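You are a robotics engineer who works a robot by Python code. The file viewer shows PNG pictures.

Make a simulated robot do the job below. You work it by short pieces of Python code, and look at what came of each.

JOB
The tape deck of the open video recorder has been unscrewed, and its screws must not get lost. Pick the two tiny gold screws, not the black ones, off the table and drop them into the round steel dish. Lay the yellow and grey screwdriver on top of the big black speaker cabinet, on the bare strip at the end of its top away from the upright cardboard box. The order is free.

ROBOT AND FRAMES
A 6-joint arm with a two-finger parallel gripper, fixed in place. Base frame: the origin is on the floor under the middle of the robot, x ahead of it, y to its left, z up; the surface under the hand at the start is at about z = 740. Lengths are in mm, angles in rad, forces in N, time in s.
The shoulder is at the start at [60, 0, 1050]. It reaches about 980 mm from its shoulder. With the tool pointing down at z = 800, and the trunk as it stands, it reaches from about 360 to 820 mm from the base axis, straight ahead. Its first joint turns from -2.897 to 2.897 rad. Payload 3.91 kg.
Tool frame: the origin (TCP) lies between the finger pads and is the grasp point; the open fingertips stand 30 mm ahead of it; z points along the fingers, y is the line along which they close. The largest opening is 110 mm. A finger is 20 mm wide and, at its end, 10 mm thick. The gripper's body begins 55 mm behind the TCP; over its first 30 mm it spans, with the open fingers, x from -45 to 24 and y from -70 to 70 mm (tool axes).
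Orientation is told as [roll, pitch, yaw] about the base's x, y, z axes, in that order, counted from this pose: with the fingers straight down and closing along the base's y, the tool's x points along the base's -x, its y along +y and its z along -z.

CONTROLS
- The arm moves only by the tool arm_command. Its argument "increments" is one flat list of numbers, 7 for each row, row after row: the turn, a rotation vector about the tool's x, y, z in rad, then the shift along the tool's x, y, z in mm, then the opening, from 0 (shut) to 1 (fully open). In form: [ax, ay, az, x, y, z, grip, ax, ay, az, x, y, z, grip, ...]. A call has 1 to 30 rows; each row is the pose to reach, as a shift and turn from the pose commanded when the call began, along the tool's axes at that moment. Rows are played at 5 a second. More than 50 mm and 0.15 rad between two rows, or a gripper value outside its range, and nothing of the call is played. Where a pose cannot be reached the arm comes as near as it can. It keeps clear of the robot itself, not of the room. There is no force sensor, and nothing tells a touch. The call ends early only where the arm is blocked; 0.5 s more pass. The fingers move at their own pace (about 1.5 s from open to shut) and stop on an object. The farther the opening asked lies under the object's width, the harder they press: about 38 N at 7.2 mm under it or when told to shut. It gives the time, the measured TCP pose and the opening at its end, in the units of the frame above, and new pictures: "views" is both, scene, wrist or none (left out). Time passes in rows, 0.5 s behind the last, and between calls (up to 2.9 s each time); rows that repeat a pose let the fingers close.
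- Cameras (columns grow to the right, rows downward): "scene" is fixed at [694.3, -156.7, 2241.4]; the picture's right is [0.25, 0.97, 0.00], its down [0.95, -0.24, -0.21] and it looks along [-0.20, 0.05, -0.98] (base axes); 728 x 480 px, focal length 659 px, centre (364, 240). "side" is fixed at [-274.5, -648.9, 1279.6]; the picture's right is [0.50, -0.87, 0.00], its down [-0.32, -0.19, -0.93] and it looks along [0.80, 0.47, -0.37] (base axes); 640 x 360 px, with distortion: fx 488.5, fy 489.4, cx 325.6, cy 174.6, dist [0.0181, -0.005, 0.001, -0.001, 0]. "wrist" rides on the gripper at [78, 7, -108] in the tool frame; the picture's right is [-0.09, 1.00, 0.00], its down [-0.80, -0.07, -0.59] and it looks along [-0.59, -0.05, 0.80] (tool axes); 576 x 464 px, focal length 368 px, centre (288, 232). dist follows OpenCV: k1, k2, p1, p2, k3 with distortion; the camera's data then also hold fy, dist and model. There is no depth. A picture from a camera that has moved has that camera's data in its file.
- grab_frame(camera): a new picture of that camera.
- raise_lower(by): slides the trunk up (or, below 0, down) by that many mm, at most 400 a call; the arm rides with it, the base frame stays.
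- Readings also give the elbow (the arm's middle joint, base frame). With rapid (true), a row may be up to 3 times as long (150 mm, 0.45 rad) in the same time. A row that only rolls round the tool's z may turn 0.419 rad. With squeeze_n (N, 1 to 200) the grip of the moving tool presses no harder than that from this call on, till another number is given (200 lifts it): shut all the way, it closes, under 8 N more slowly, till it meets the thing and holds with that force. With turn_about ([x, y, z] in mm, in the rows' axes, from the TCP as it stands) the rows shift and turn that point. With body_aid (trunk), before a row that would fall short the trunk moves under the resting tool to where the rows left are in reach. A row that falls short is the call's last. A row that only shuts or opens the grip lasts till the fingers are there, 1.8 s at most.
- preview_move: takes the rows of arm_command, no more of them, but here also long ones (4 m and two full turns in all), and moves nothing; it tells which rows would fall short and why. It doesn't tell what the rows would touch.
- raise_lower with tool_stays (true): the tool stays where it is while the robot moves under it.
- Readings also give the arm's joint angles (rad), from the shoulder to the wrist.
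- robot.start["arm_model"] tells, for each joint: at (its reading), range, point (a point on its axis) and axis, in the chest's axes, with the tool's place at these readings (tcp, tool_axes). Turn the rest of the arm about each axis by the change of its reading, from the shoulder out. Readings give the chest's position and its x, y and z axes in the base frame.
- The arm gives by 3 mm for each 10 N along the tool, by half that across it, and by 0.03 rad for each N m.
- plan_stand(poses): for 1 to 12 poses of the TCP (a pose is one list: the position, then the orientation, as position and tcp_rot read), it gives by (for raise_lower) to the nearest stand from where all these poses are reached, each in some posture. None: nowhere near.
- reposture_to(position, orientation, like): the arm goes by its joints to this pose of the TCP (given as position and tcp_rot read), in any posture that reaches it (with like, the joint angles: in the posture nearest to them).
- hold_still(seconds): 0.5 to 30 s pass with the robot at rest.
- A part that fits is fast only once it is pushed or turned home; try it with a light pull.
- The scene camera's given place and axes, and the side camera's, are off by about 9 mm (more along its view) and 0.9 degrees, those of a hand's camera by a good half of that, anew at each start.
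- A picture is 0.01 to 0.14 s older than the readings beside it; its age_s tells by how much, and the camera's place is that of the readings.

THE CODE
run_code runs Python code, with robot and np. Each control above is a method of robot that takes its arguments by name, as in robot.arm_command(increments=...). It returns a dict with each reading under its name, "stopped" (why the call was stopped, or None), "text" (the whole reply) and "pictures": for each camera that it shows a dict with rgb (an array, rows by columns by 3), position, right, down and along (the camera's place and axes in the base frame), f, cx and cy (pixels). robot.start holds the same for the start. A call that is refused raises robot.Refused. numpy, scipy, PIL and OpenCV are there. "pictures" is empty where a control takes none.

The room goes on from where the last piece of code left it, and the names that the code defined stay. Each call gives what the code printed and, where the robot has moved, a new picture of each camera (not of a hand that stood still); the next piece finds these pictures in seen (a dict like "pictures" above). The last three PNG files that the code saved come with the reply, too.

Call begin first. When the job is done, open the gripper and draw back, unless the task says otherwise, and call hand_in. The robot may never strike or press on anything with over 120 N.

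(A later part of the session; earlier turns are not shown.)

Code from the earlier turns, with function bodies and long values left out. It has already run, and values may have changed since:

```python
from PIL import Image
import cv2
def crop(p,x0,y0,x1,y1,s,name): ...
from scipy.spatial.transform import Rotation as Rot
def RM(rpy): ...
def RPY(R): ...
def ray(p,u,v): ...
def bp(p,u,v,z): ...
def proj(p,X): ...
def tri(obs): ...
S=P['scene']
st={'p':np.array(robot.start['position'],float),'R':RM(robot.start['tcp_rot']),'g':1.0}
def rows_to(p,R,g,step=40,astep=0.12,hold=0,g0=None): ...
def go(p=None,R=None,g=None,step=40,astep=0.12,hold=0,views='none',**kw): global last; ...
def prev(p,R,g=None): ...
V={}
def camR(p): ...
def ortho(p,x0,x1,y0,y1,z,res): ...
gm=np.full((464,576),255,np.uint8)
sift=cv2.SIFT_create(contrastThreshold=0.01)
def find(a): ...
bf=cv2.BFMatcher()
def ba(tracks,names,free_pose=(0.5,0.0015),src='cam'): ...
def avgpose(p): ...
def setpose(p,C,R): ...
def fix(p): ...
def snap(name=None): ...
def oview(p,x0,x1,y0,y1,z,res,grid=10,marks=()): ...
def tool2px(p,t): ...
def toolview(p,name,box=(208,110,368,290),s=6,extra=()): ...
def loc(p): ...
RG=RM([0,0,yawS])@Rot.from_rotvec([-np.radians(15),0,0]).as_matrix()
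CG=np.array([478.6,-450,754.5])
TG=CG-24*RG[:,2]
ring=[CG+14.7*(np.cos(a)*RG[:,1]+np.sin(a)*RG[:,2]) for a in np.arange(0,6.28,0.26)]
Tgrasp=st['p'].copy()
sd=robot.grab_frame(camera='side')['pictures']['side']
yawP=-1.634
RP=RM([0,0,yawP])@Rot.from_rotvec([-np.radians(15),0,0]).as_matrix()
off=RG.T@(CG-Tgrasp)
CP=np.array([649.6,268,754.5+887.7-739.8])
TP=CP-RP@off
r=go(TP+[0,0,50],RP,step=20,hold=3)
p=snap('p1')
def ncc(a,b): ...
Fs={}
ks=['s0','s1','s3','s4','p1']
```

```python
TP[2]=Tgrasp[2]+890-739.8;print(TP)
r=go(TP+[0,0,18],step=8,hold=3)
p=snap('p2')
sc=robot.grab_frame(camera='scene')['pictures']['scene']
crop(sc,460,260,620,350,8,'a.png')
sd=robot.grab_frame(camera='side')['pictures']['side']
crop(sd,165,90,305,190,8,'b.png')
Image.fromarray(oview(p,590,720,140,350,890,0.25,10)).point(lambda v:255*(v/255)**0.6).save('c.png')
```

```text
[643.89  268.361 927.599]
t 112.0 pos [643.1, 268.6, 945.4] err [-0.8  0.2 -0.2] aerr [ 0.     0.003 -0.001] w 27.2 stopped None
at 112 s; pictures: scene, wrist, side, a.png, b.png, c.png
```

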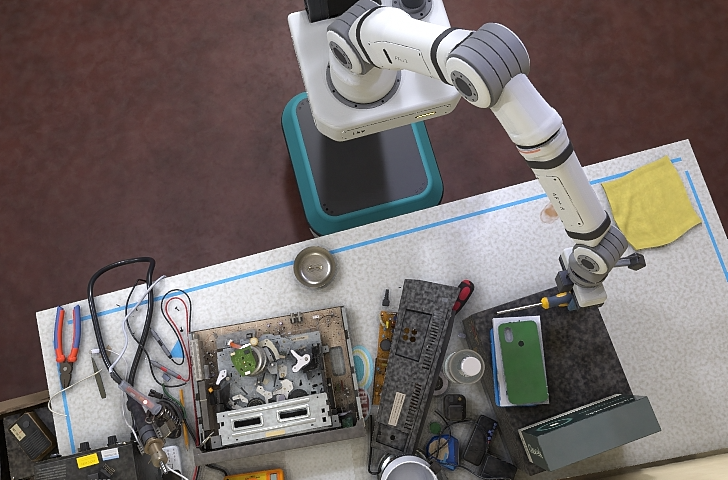

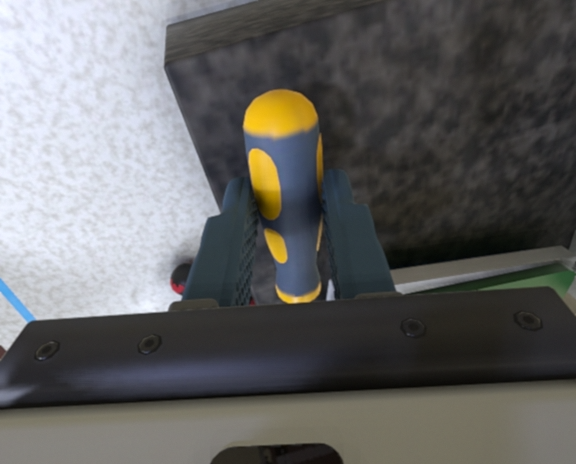

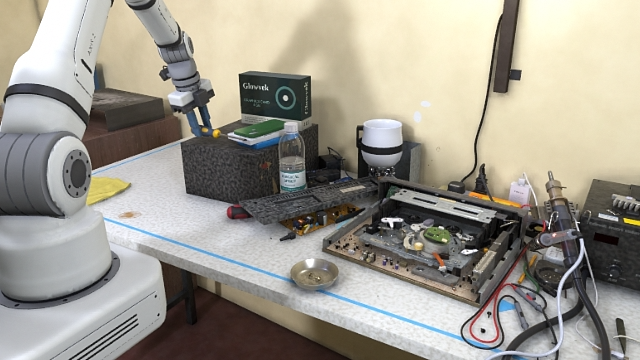

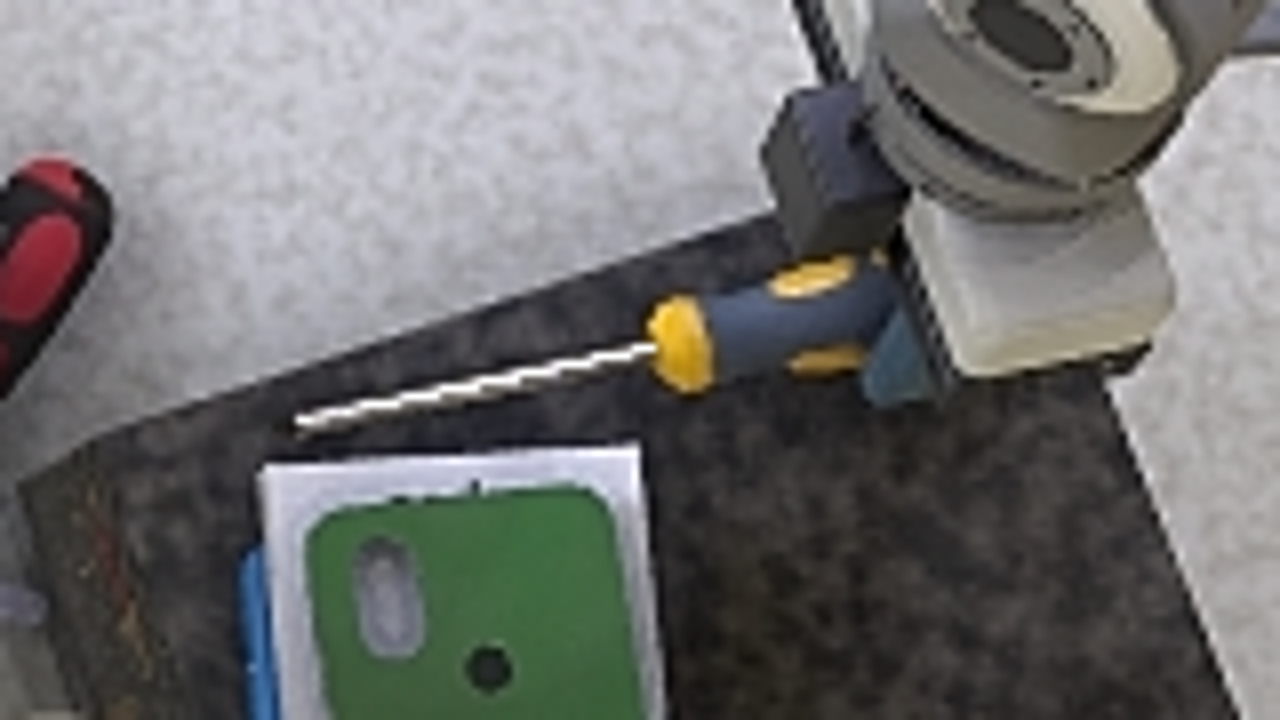

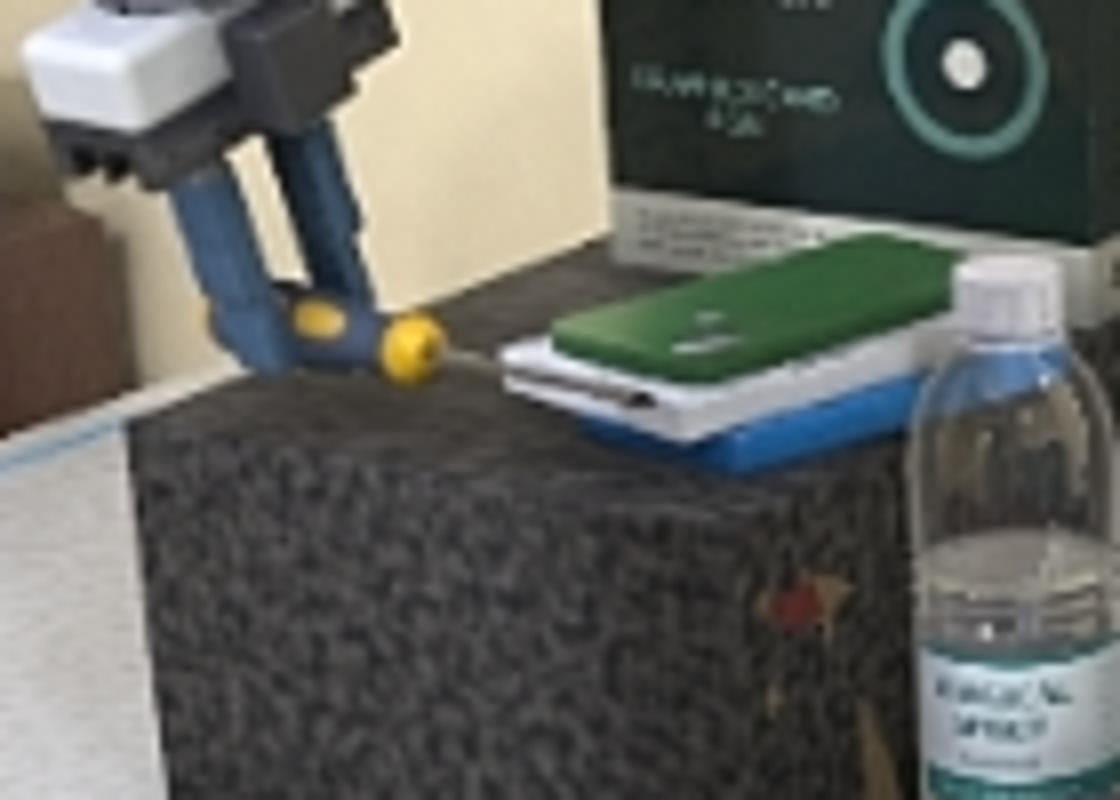

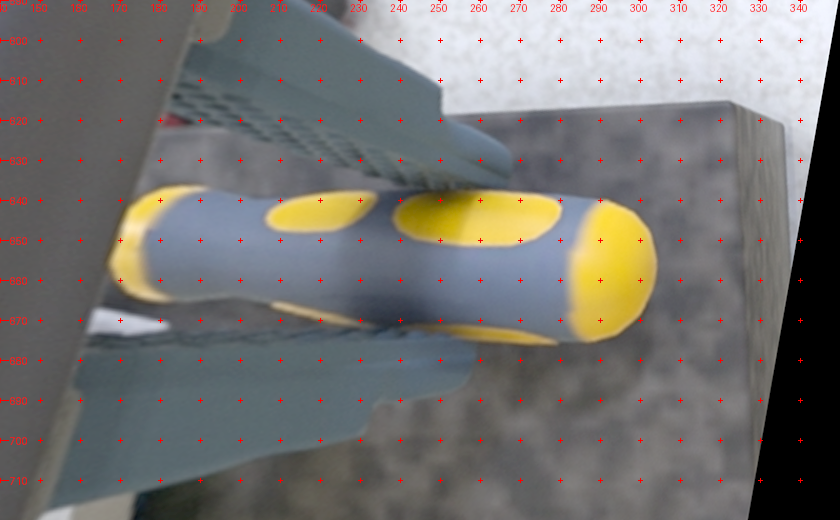

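```python
r=go(TP+[0,-1,4],step=4,hold=2)
pa=snap('p3')
r=go(TP+[0,-1,1],step=1,hold=2)
pb=snap('p4')
r=go(TP+[0,-1,-0.6],step=1,hold=2)
pc=snap('p5')
def shift(a,b,box):
    x0,y0,x1,y1=box
    A=cv2.cvtColor(a['rgb'],cv2.COLOR_RGB2GRAY)[y0:y1,x0:x1].astype('f4');B=cv2.cvtColor(b['rgb'],cv2.COLOR_RGB2GRAY)[y0:y1,x0:x1].astype('f4')
    w=np.eye(2,3,dtype='f4');_,w=cv2.findTransformECC(A,B,w,cv2.MOTION_TRANSLATION,(3,100,1e-6));return w[:,2]
for a,b in [(pa,pb),(pb,pc)]:
    print('top',shift(a,b,(400,150,520,250)),'corner',shift(a,b,(140,20,200,100)),'handle',shift(a,b,(255,100,315,230)))
sd=robot.grab_frame(camera='side')['pictures']['side']
crop(sd,165,90,305,190,8,'b.png')
crop(pc,168,60,408,310,4,'a.png')
```

```text
t 113.3 pos [644.3, 267.9, 933.0] err [0.4 0.5 1.4] aerr [ 0.     0.003 -0.001] w 27.2 stopped None
t 114.4 pos [645.0, 267.5, 928.3] err [ 1.1  0.1 -0.3] aerr [ 0.     0.003 -0.001] w 27.2 stopped None
t 115.3 pos [644.9, 267.2, 927.0] err [ 1.  -0.2  0. ] aerr [ 0.     0.001 -0.001] w 27.2 stopped None
top [2.871 1.173] corner [-1.318 -0.347] handle [0.024 0.013]
top [0.943 1.48 ] corner [-0.792  0.992] handle [-0.006 -0.029]
at 115 s; pictures: scene, wrist, side, b.png, a.png
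```

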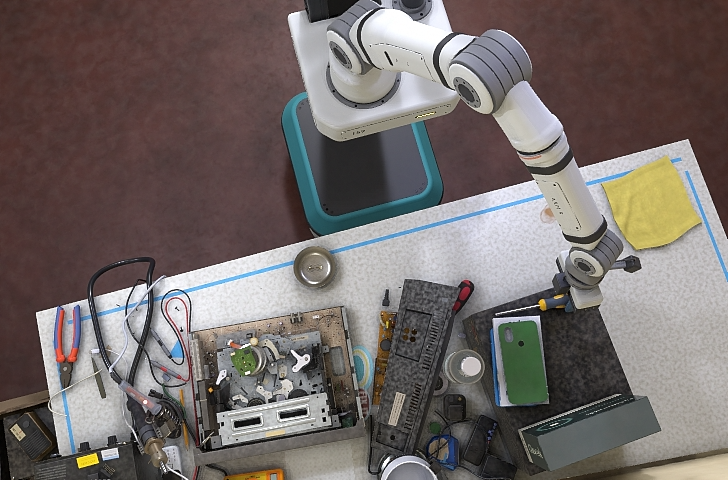

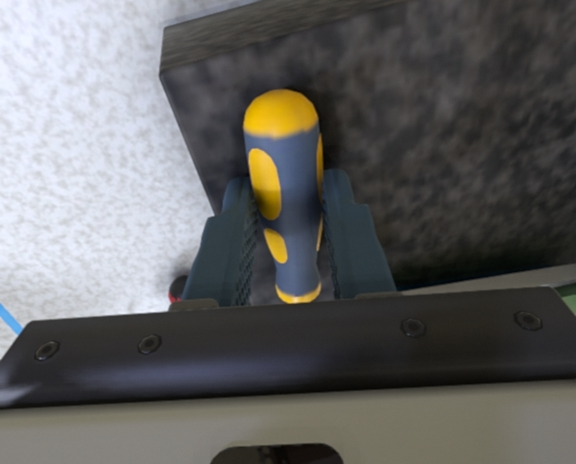

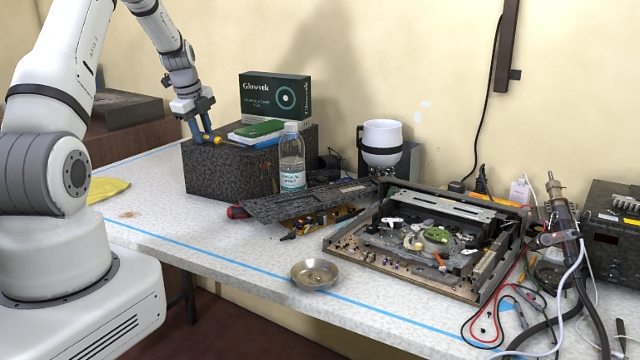

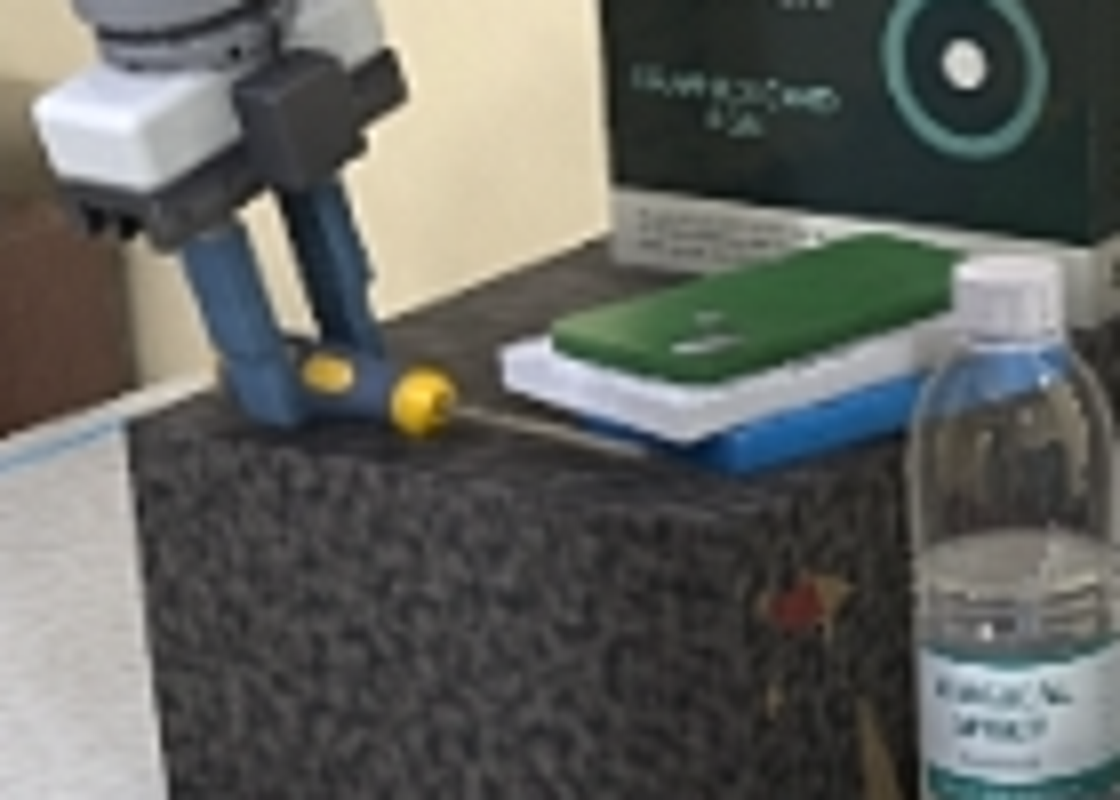

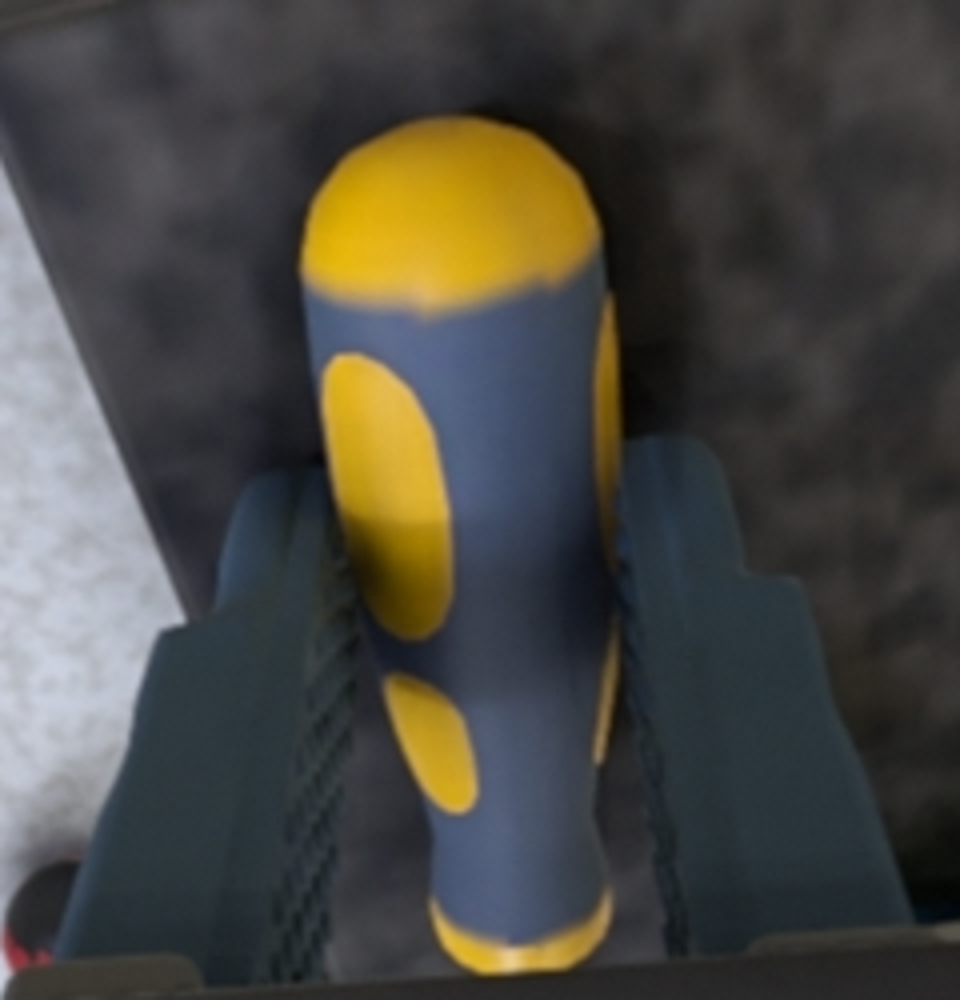

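```python
r=go(TP+[0,-1,-1.5],step=1,hold=2)
pd=snap('p6')
print('top',shift(pc,pd,(400,150,520,250)),'corner',shift(pc,pd,(140,20,200,100)),'handle',shift(pc,pd,(255,100,315,230)))
```

```text
t 116.0 pos [644.1, 267.7, 927.3] err [0.2 0.3 1.2] aerr [-0.    -0.002 -0.001] w 27.2 stopped None
top [ 0.643 -0.153] corner [ 1.314 -0.137] handle [ 0.004 -0.028]
at 116 s; pictures: scene, wrist, side
```

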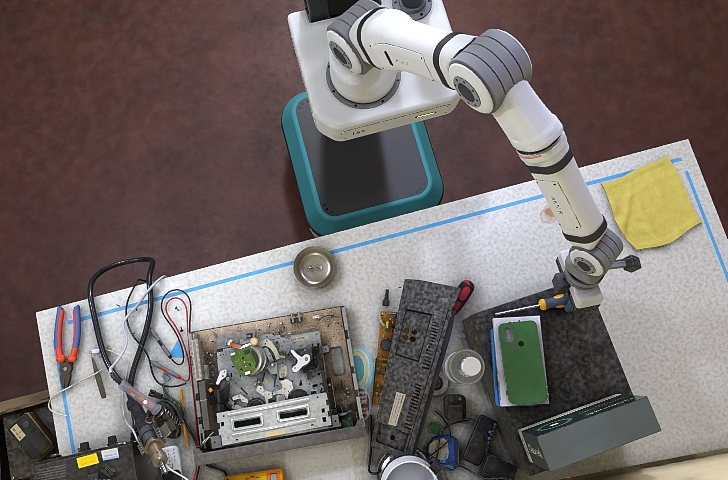

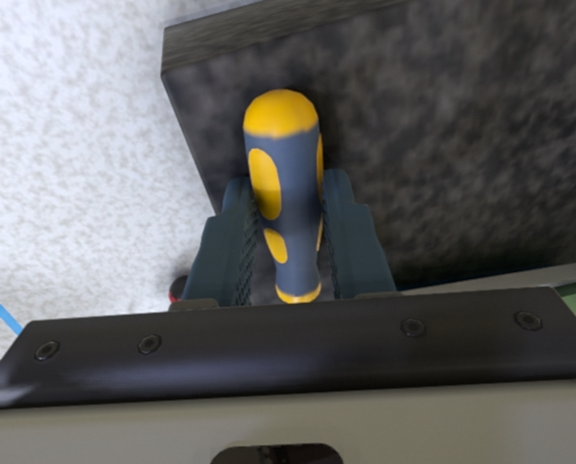

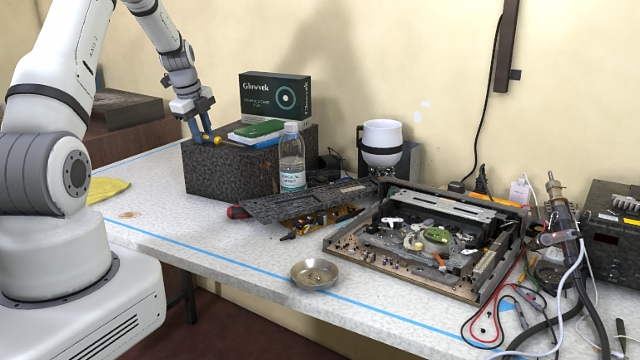

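```python
r=go(TP+[0,-1,-0.5],step=1,hold=1)
r=go(g=0.31,hold=6)
pe=snap('p7')
robot.hold_still(seconds=2)
pf=snap('p8')
print(shift(pd,pe,(255,100,315,230)),shift(pe,pf,(255,100,315,230)))
crop(pf,168,60,408,310,4,'a.png')
```

```text
t 116.5 pos [644.1, 267.8, 927.3] err [0.2 0.4 0.2] aerr [ 0.     0.002 -0.001] w 27.2 stopped None
t 118.3 pos [644.3, 267.8, 927.1] err [0.4 0.4 0. ] aerr [ 0.     0.002 -0.001] w 34.5 stopped None
[-0.68   0.579] [-0.013 -0.038]
at 120 s; pictures: scene, wrist, side, a.png
```

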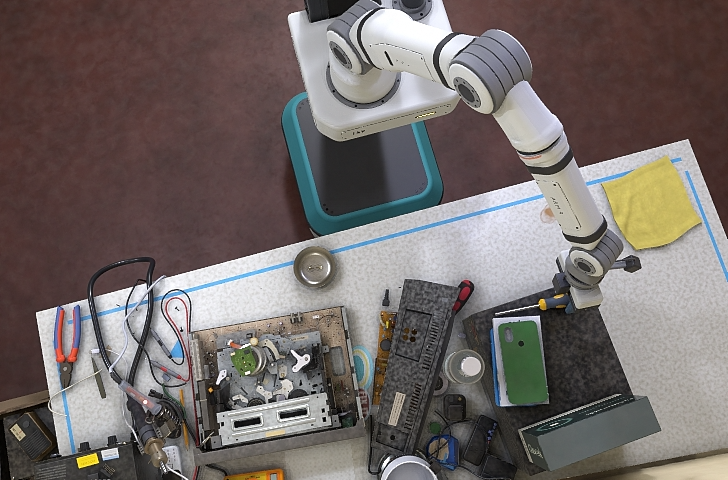

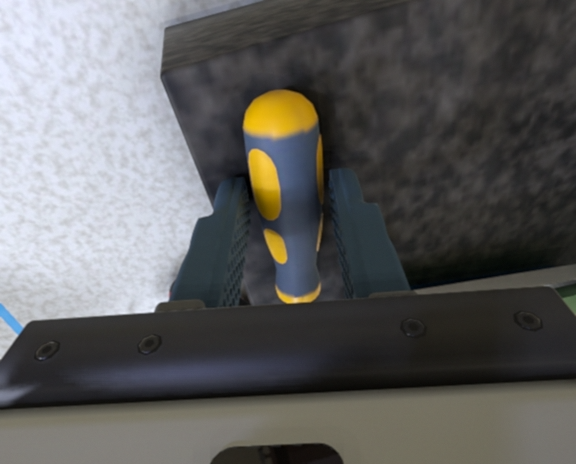

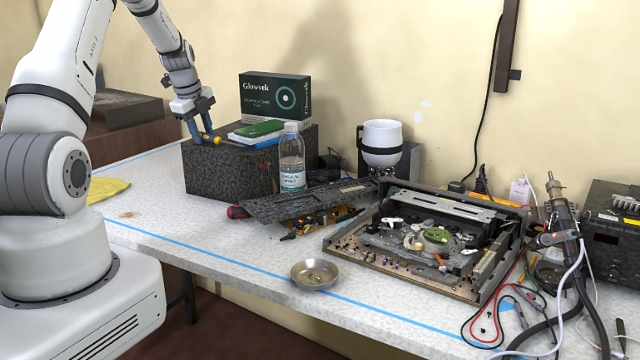

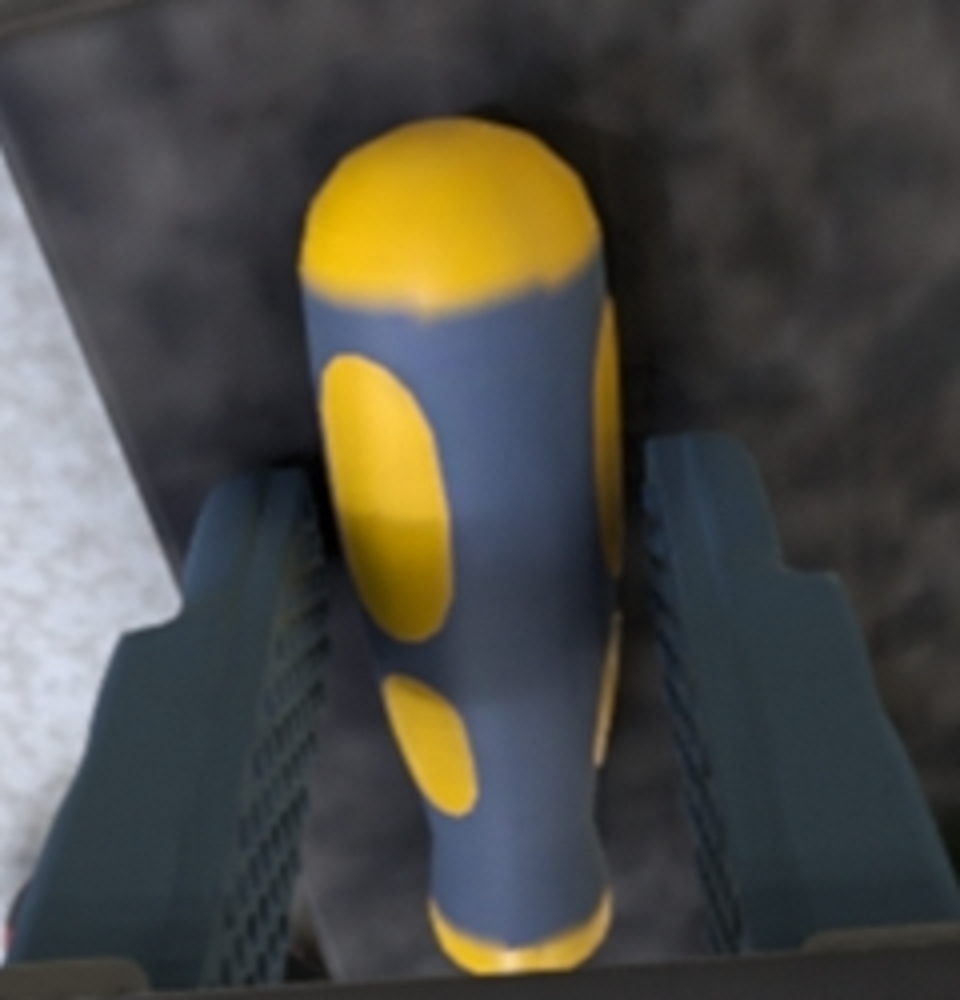

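```python
r=go(st['p']-5*RP[:,2],step=2)
r=go(g=0.40,hold=2)
r=go(st['p']-55*RP[:,2],step=8)
r=go([600,210,1060],RM([0,0,0]),g=1.0,hold=3)
p=snap('f1')
Image.fromarray(oview(p,590,740,50,350,900,0.25,20)).point(lambda v:255*(v/255)**0.7).save('a.png')
r=go([500,125,1165],hold=2)
robot.hold_still(seconds=3)
sc=robot.grab_frame(camera='scene')['pictures']['scene']
sd=robot.grab_frame(camera='side')['pictures']['side']
Image.fromarray(np.vstack([S['rgb'][230:,:],sc['rgb'][230:,:],np.clip(abs(S['rgb'][230:].astype(int)-sc['rgb'][230:])*3,0,255).astype('u1')])).resize((1456,1500),Image.BICUBIC).save('b.png')
crop(sd,165,90,365,310,5,'c.png')
```

```text
t 121.2 pos [644.0, 267.5, 931.6] err [ 1.4  0.1 -0.3] aerr [ 0.     0.001 -0.001] w 34.5 stopped None
t 122.4 pos [643.1, 268.8, 932.3] err [0.5 1.4 0.4] aerr [ 0.     0.002 -0.001] w 44.5 stopped None
t 124.2 pos [629.5, 268.7, 985.6] err [1.1 0.4 0.5] aerr [ 0.     0.002 -0.001] w 44.5 stopped None
t 127.7 pos [600.4, 209.9, 1059.1] err [ 0.4 -0.1 -0.9] aerr [-0.002  0.003 -0.003] w 109.8 stopped None
t 129.2 pos [500.5, 127.1, 1163.9] err [ 0.5  2.1 -1.1] aerr [ 0.002 -0.002 -0.002] w 109.8 stopped None
at 132 s; pictures: scene, wrist, side, a.png, b.png, c.png
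```

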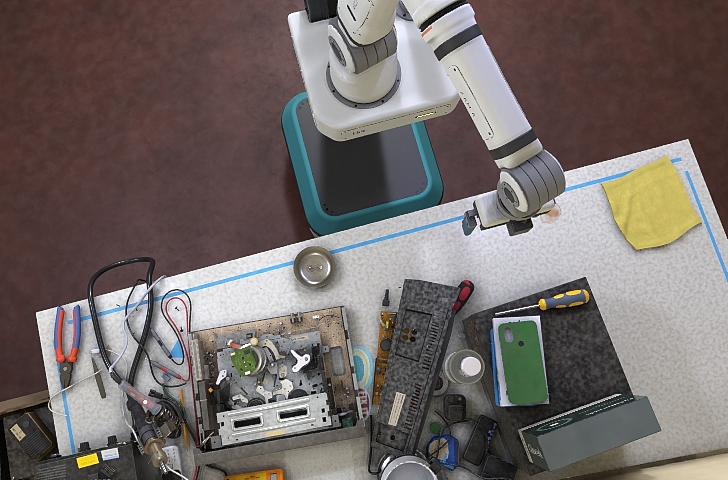

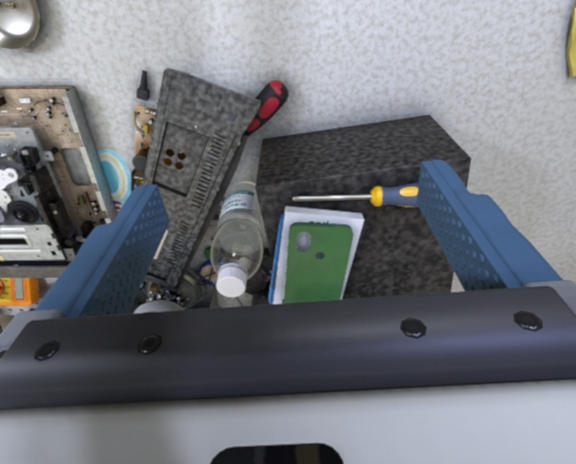

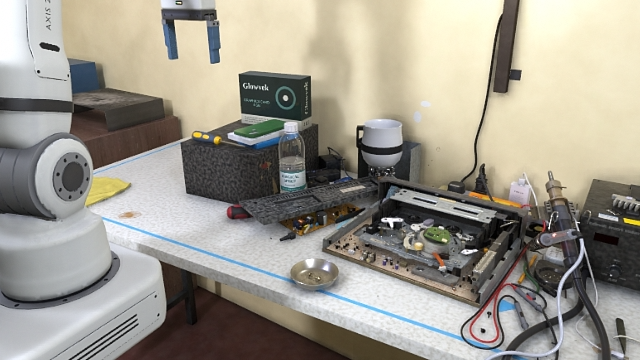

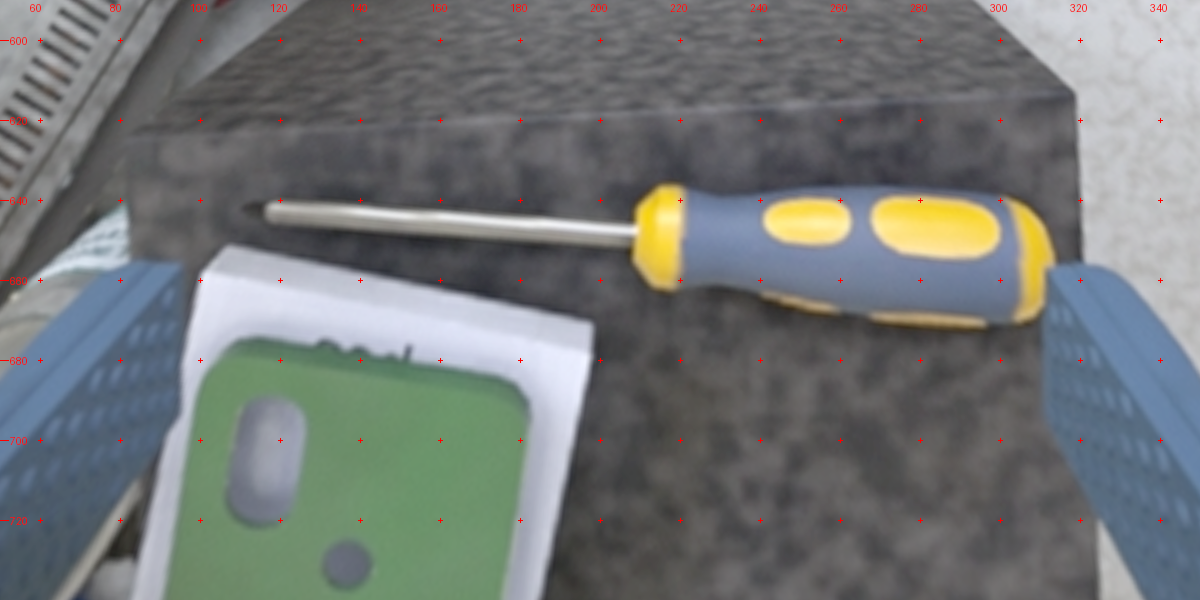

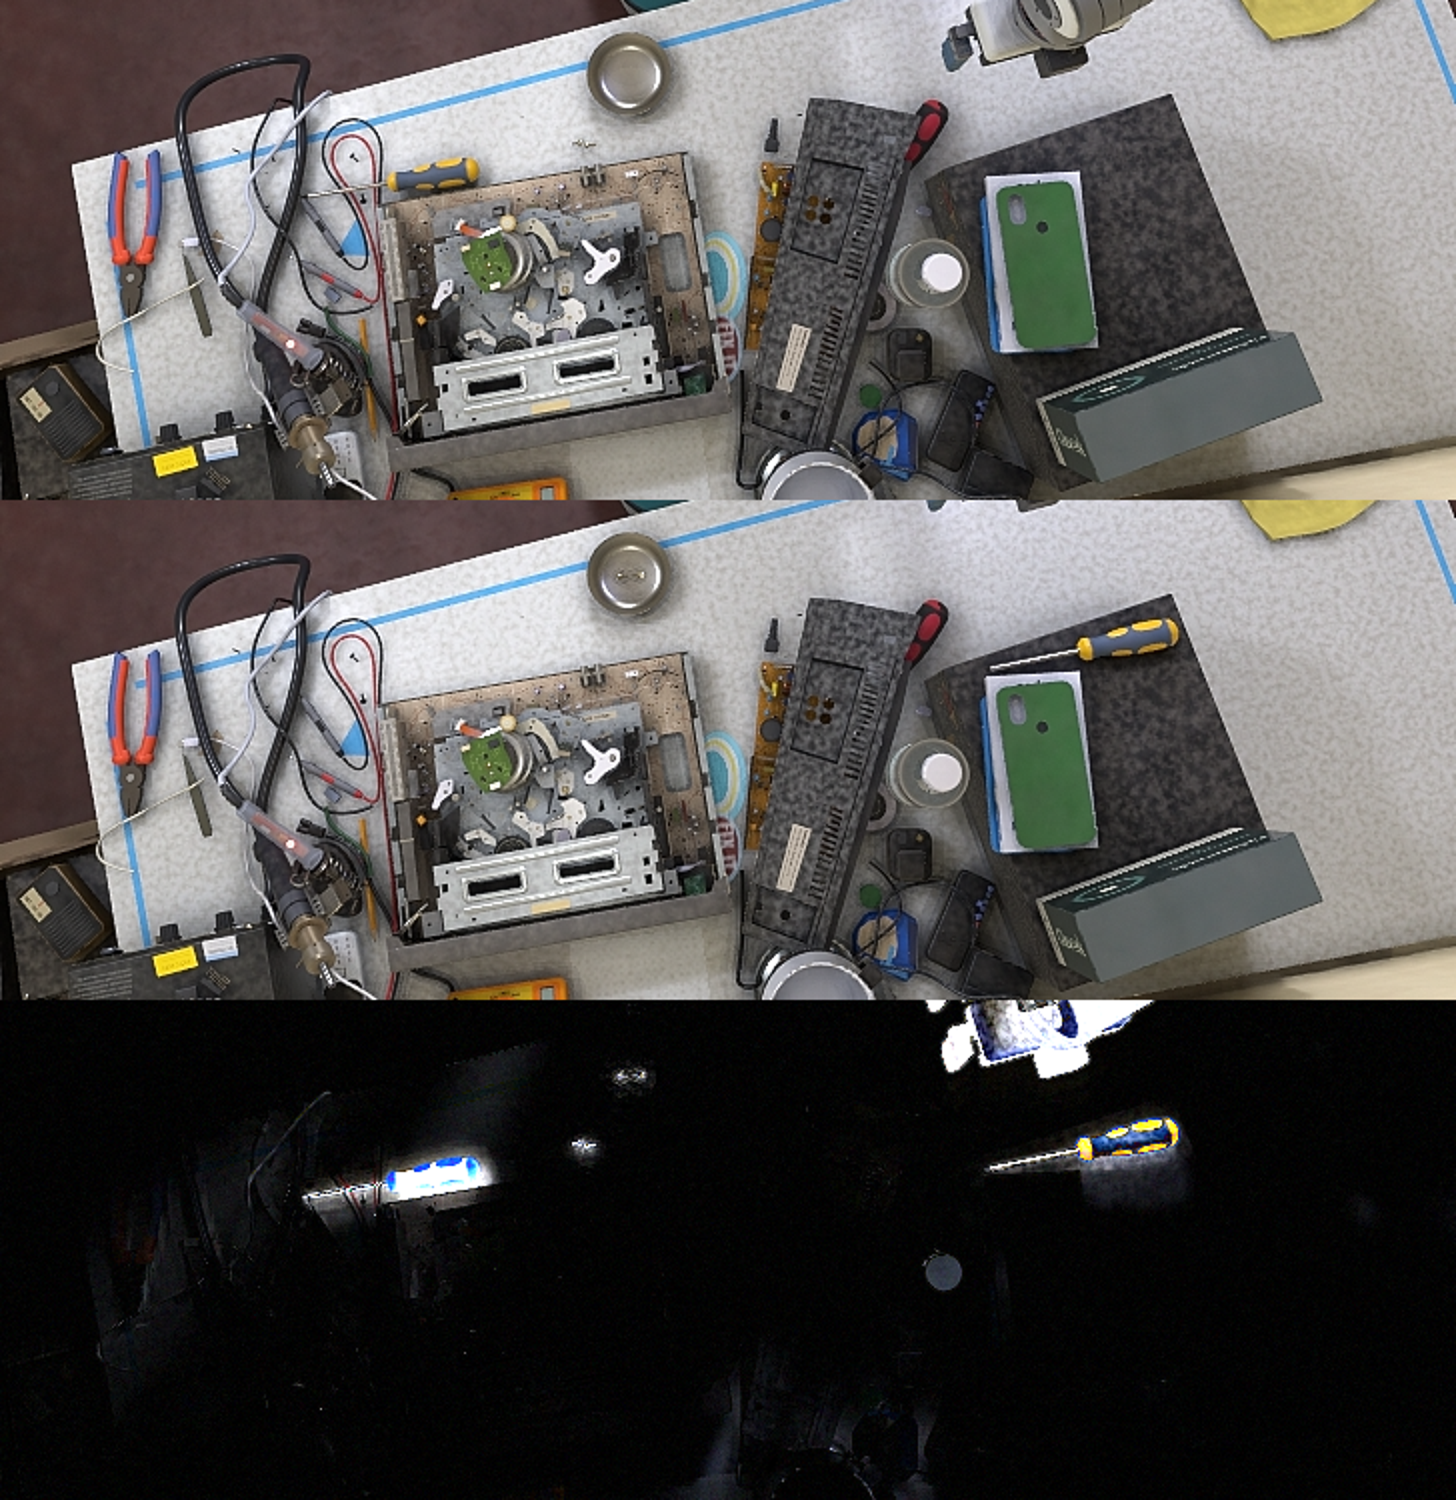

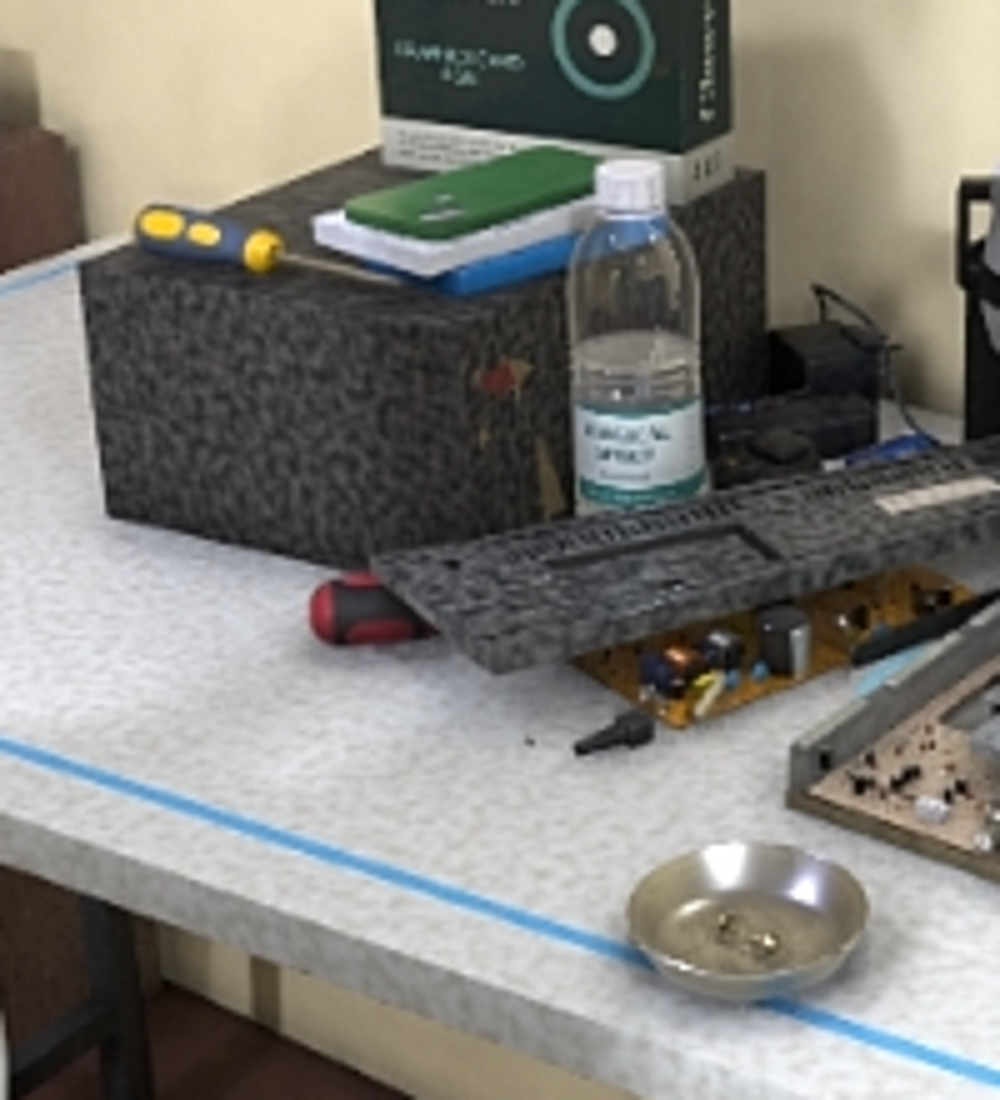

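Request:
hand_in()

```text
Handed in.
```

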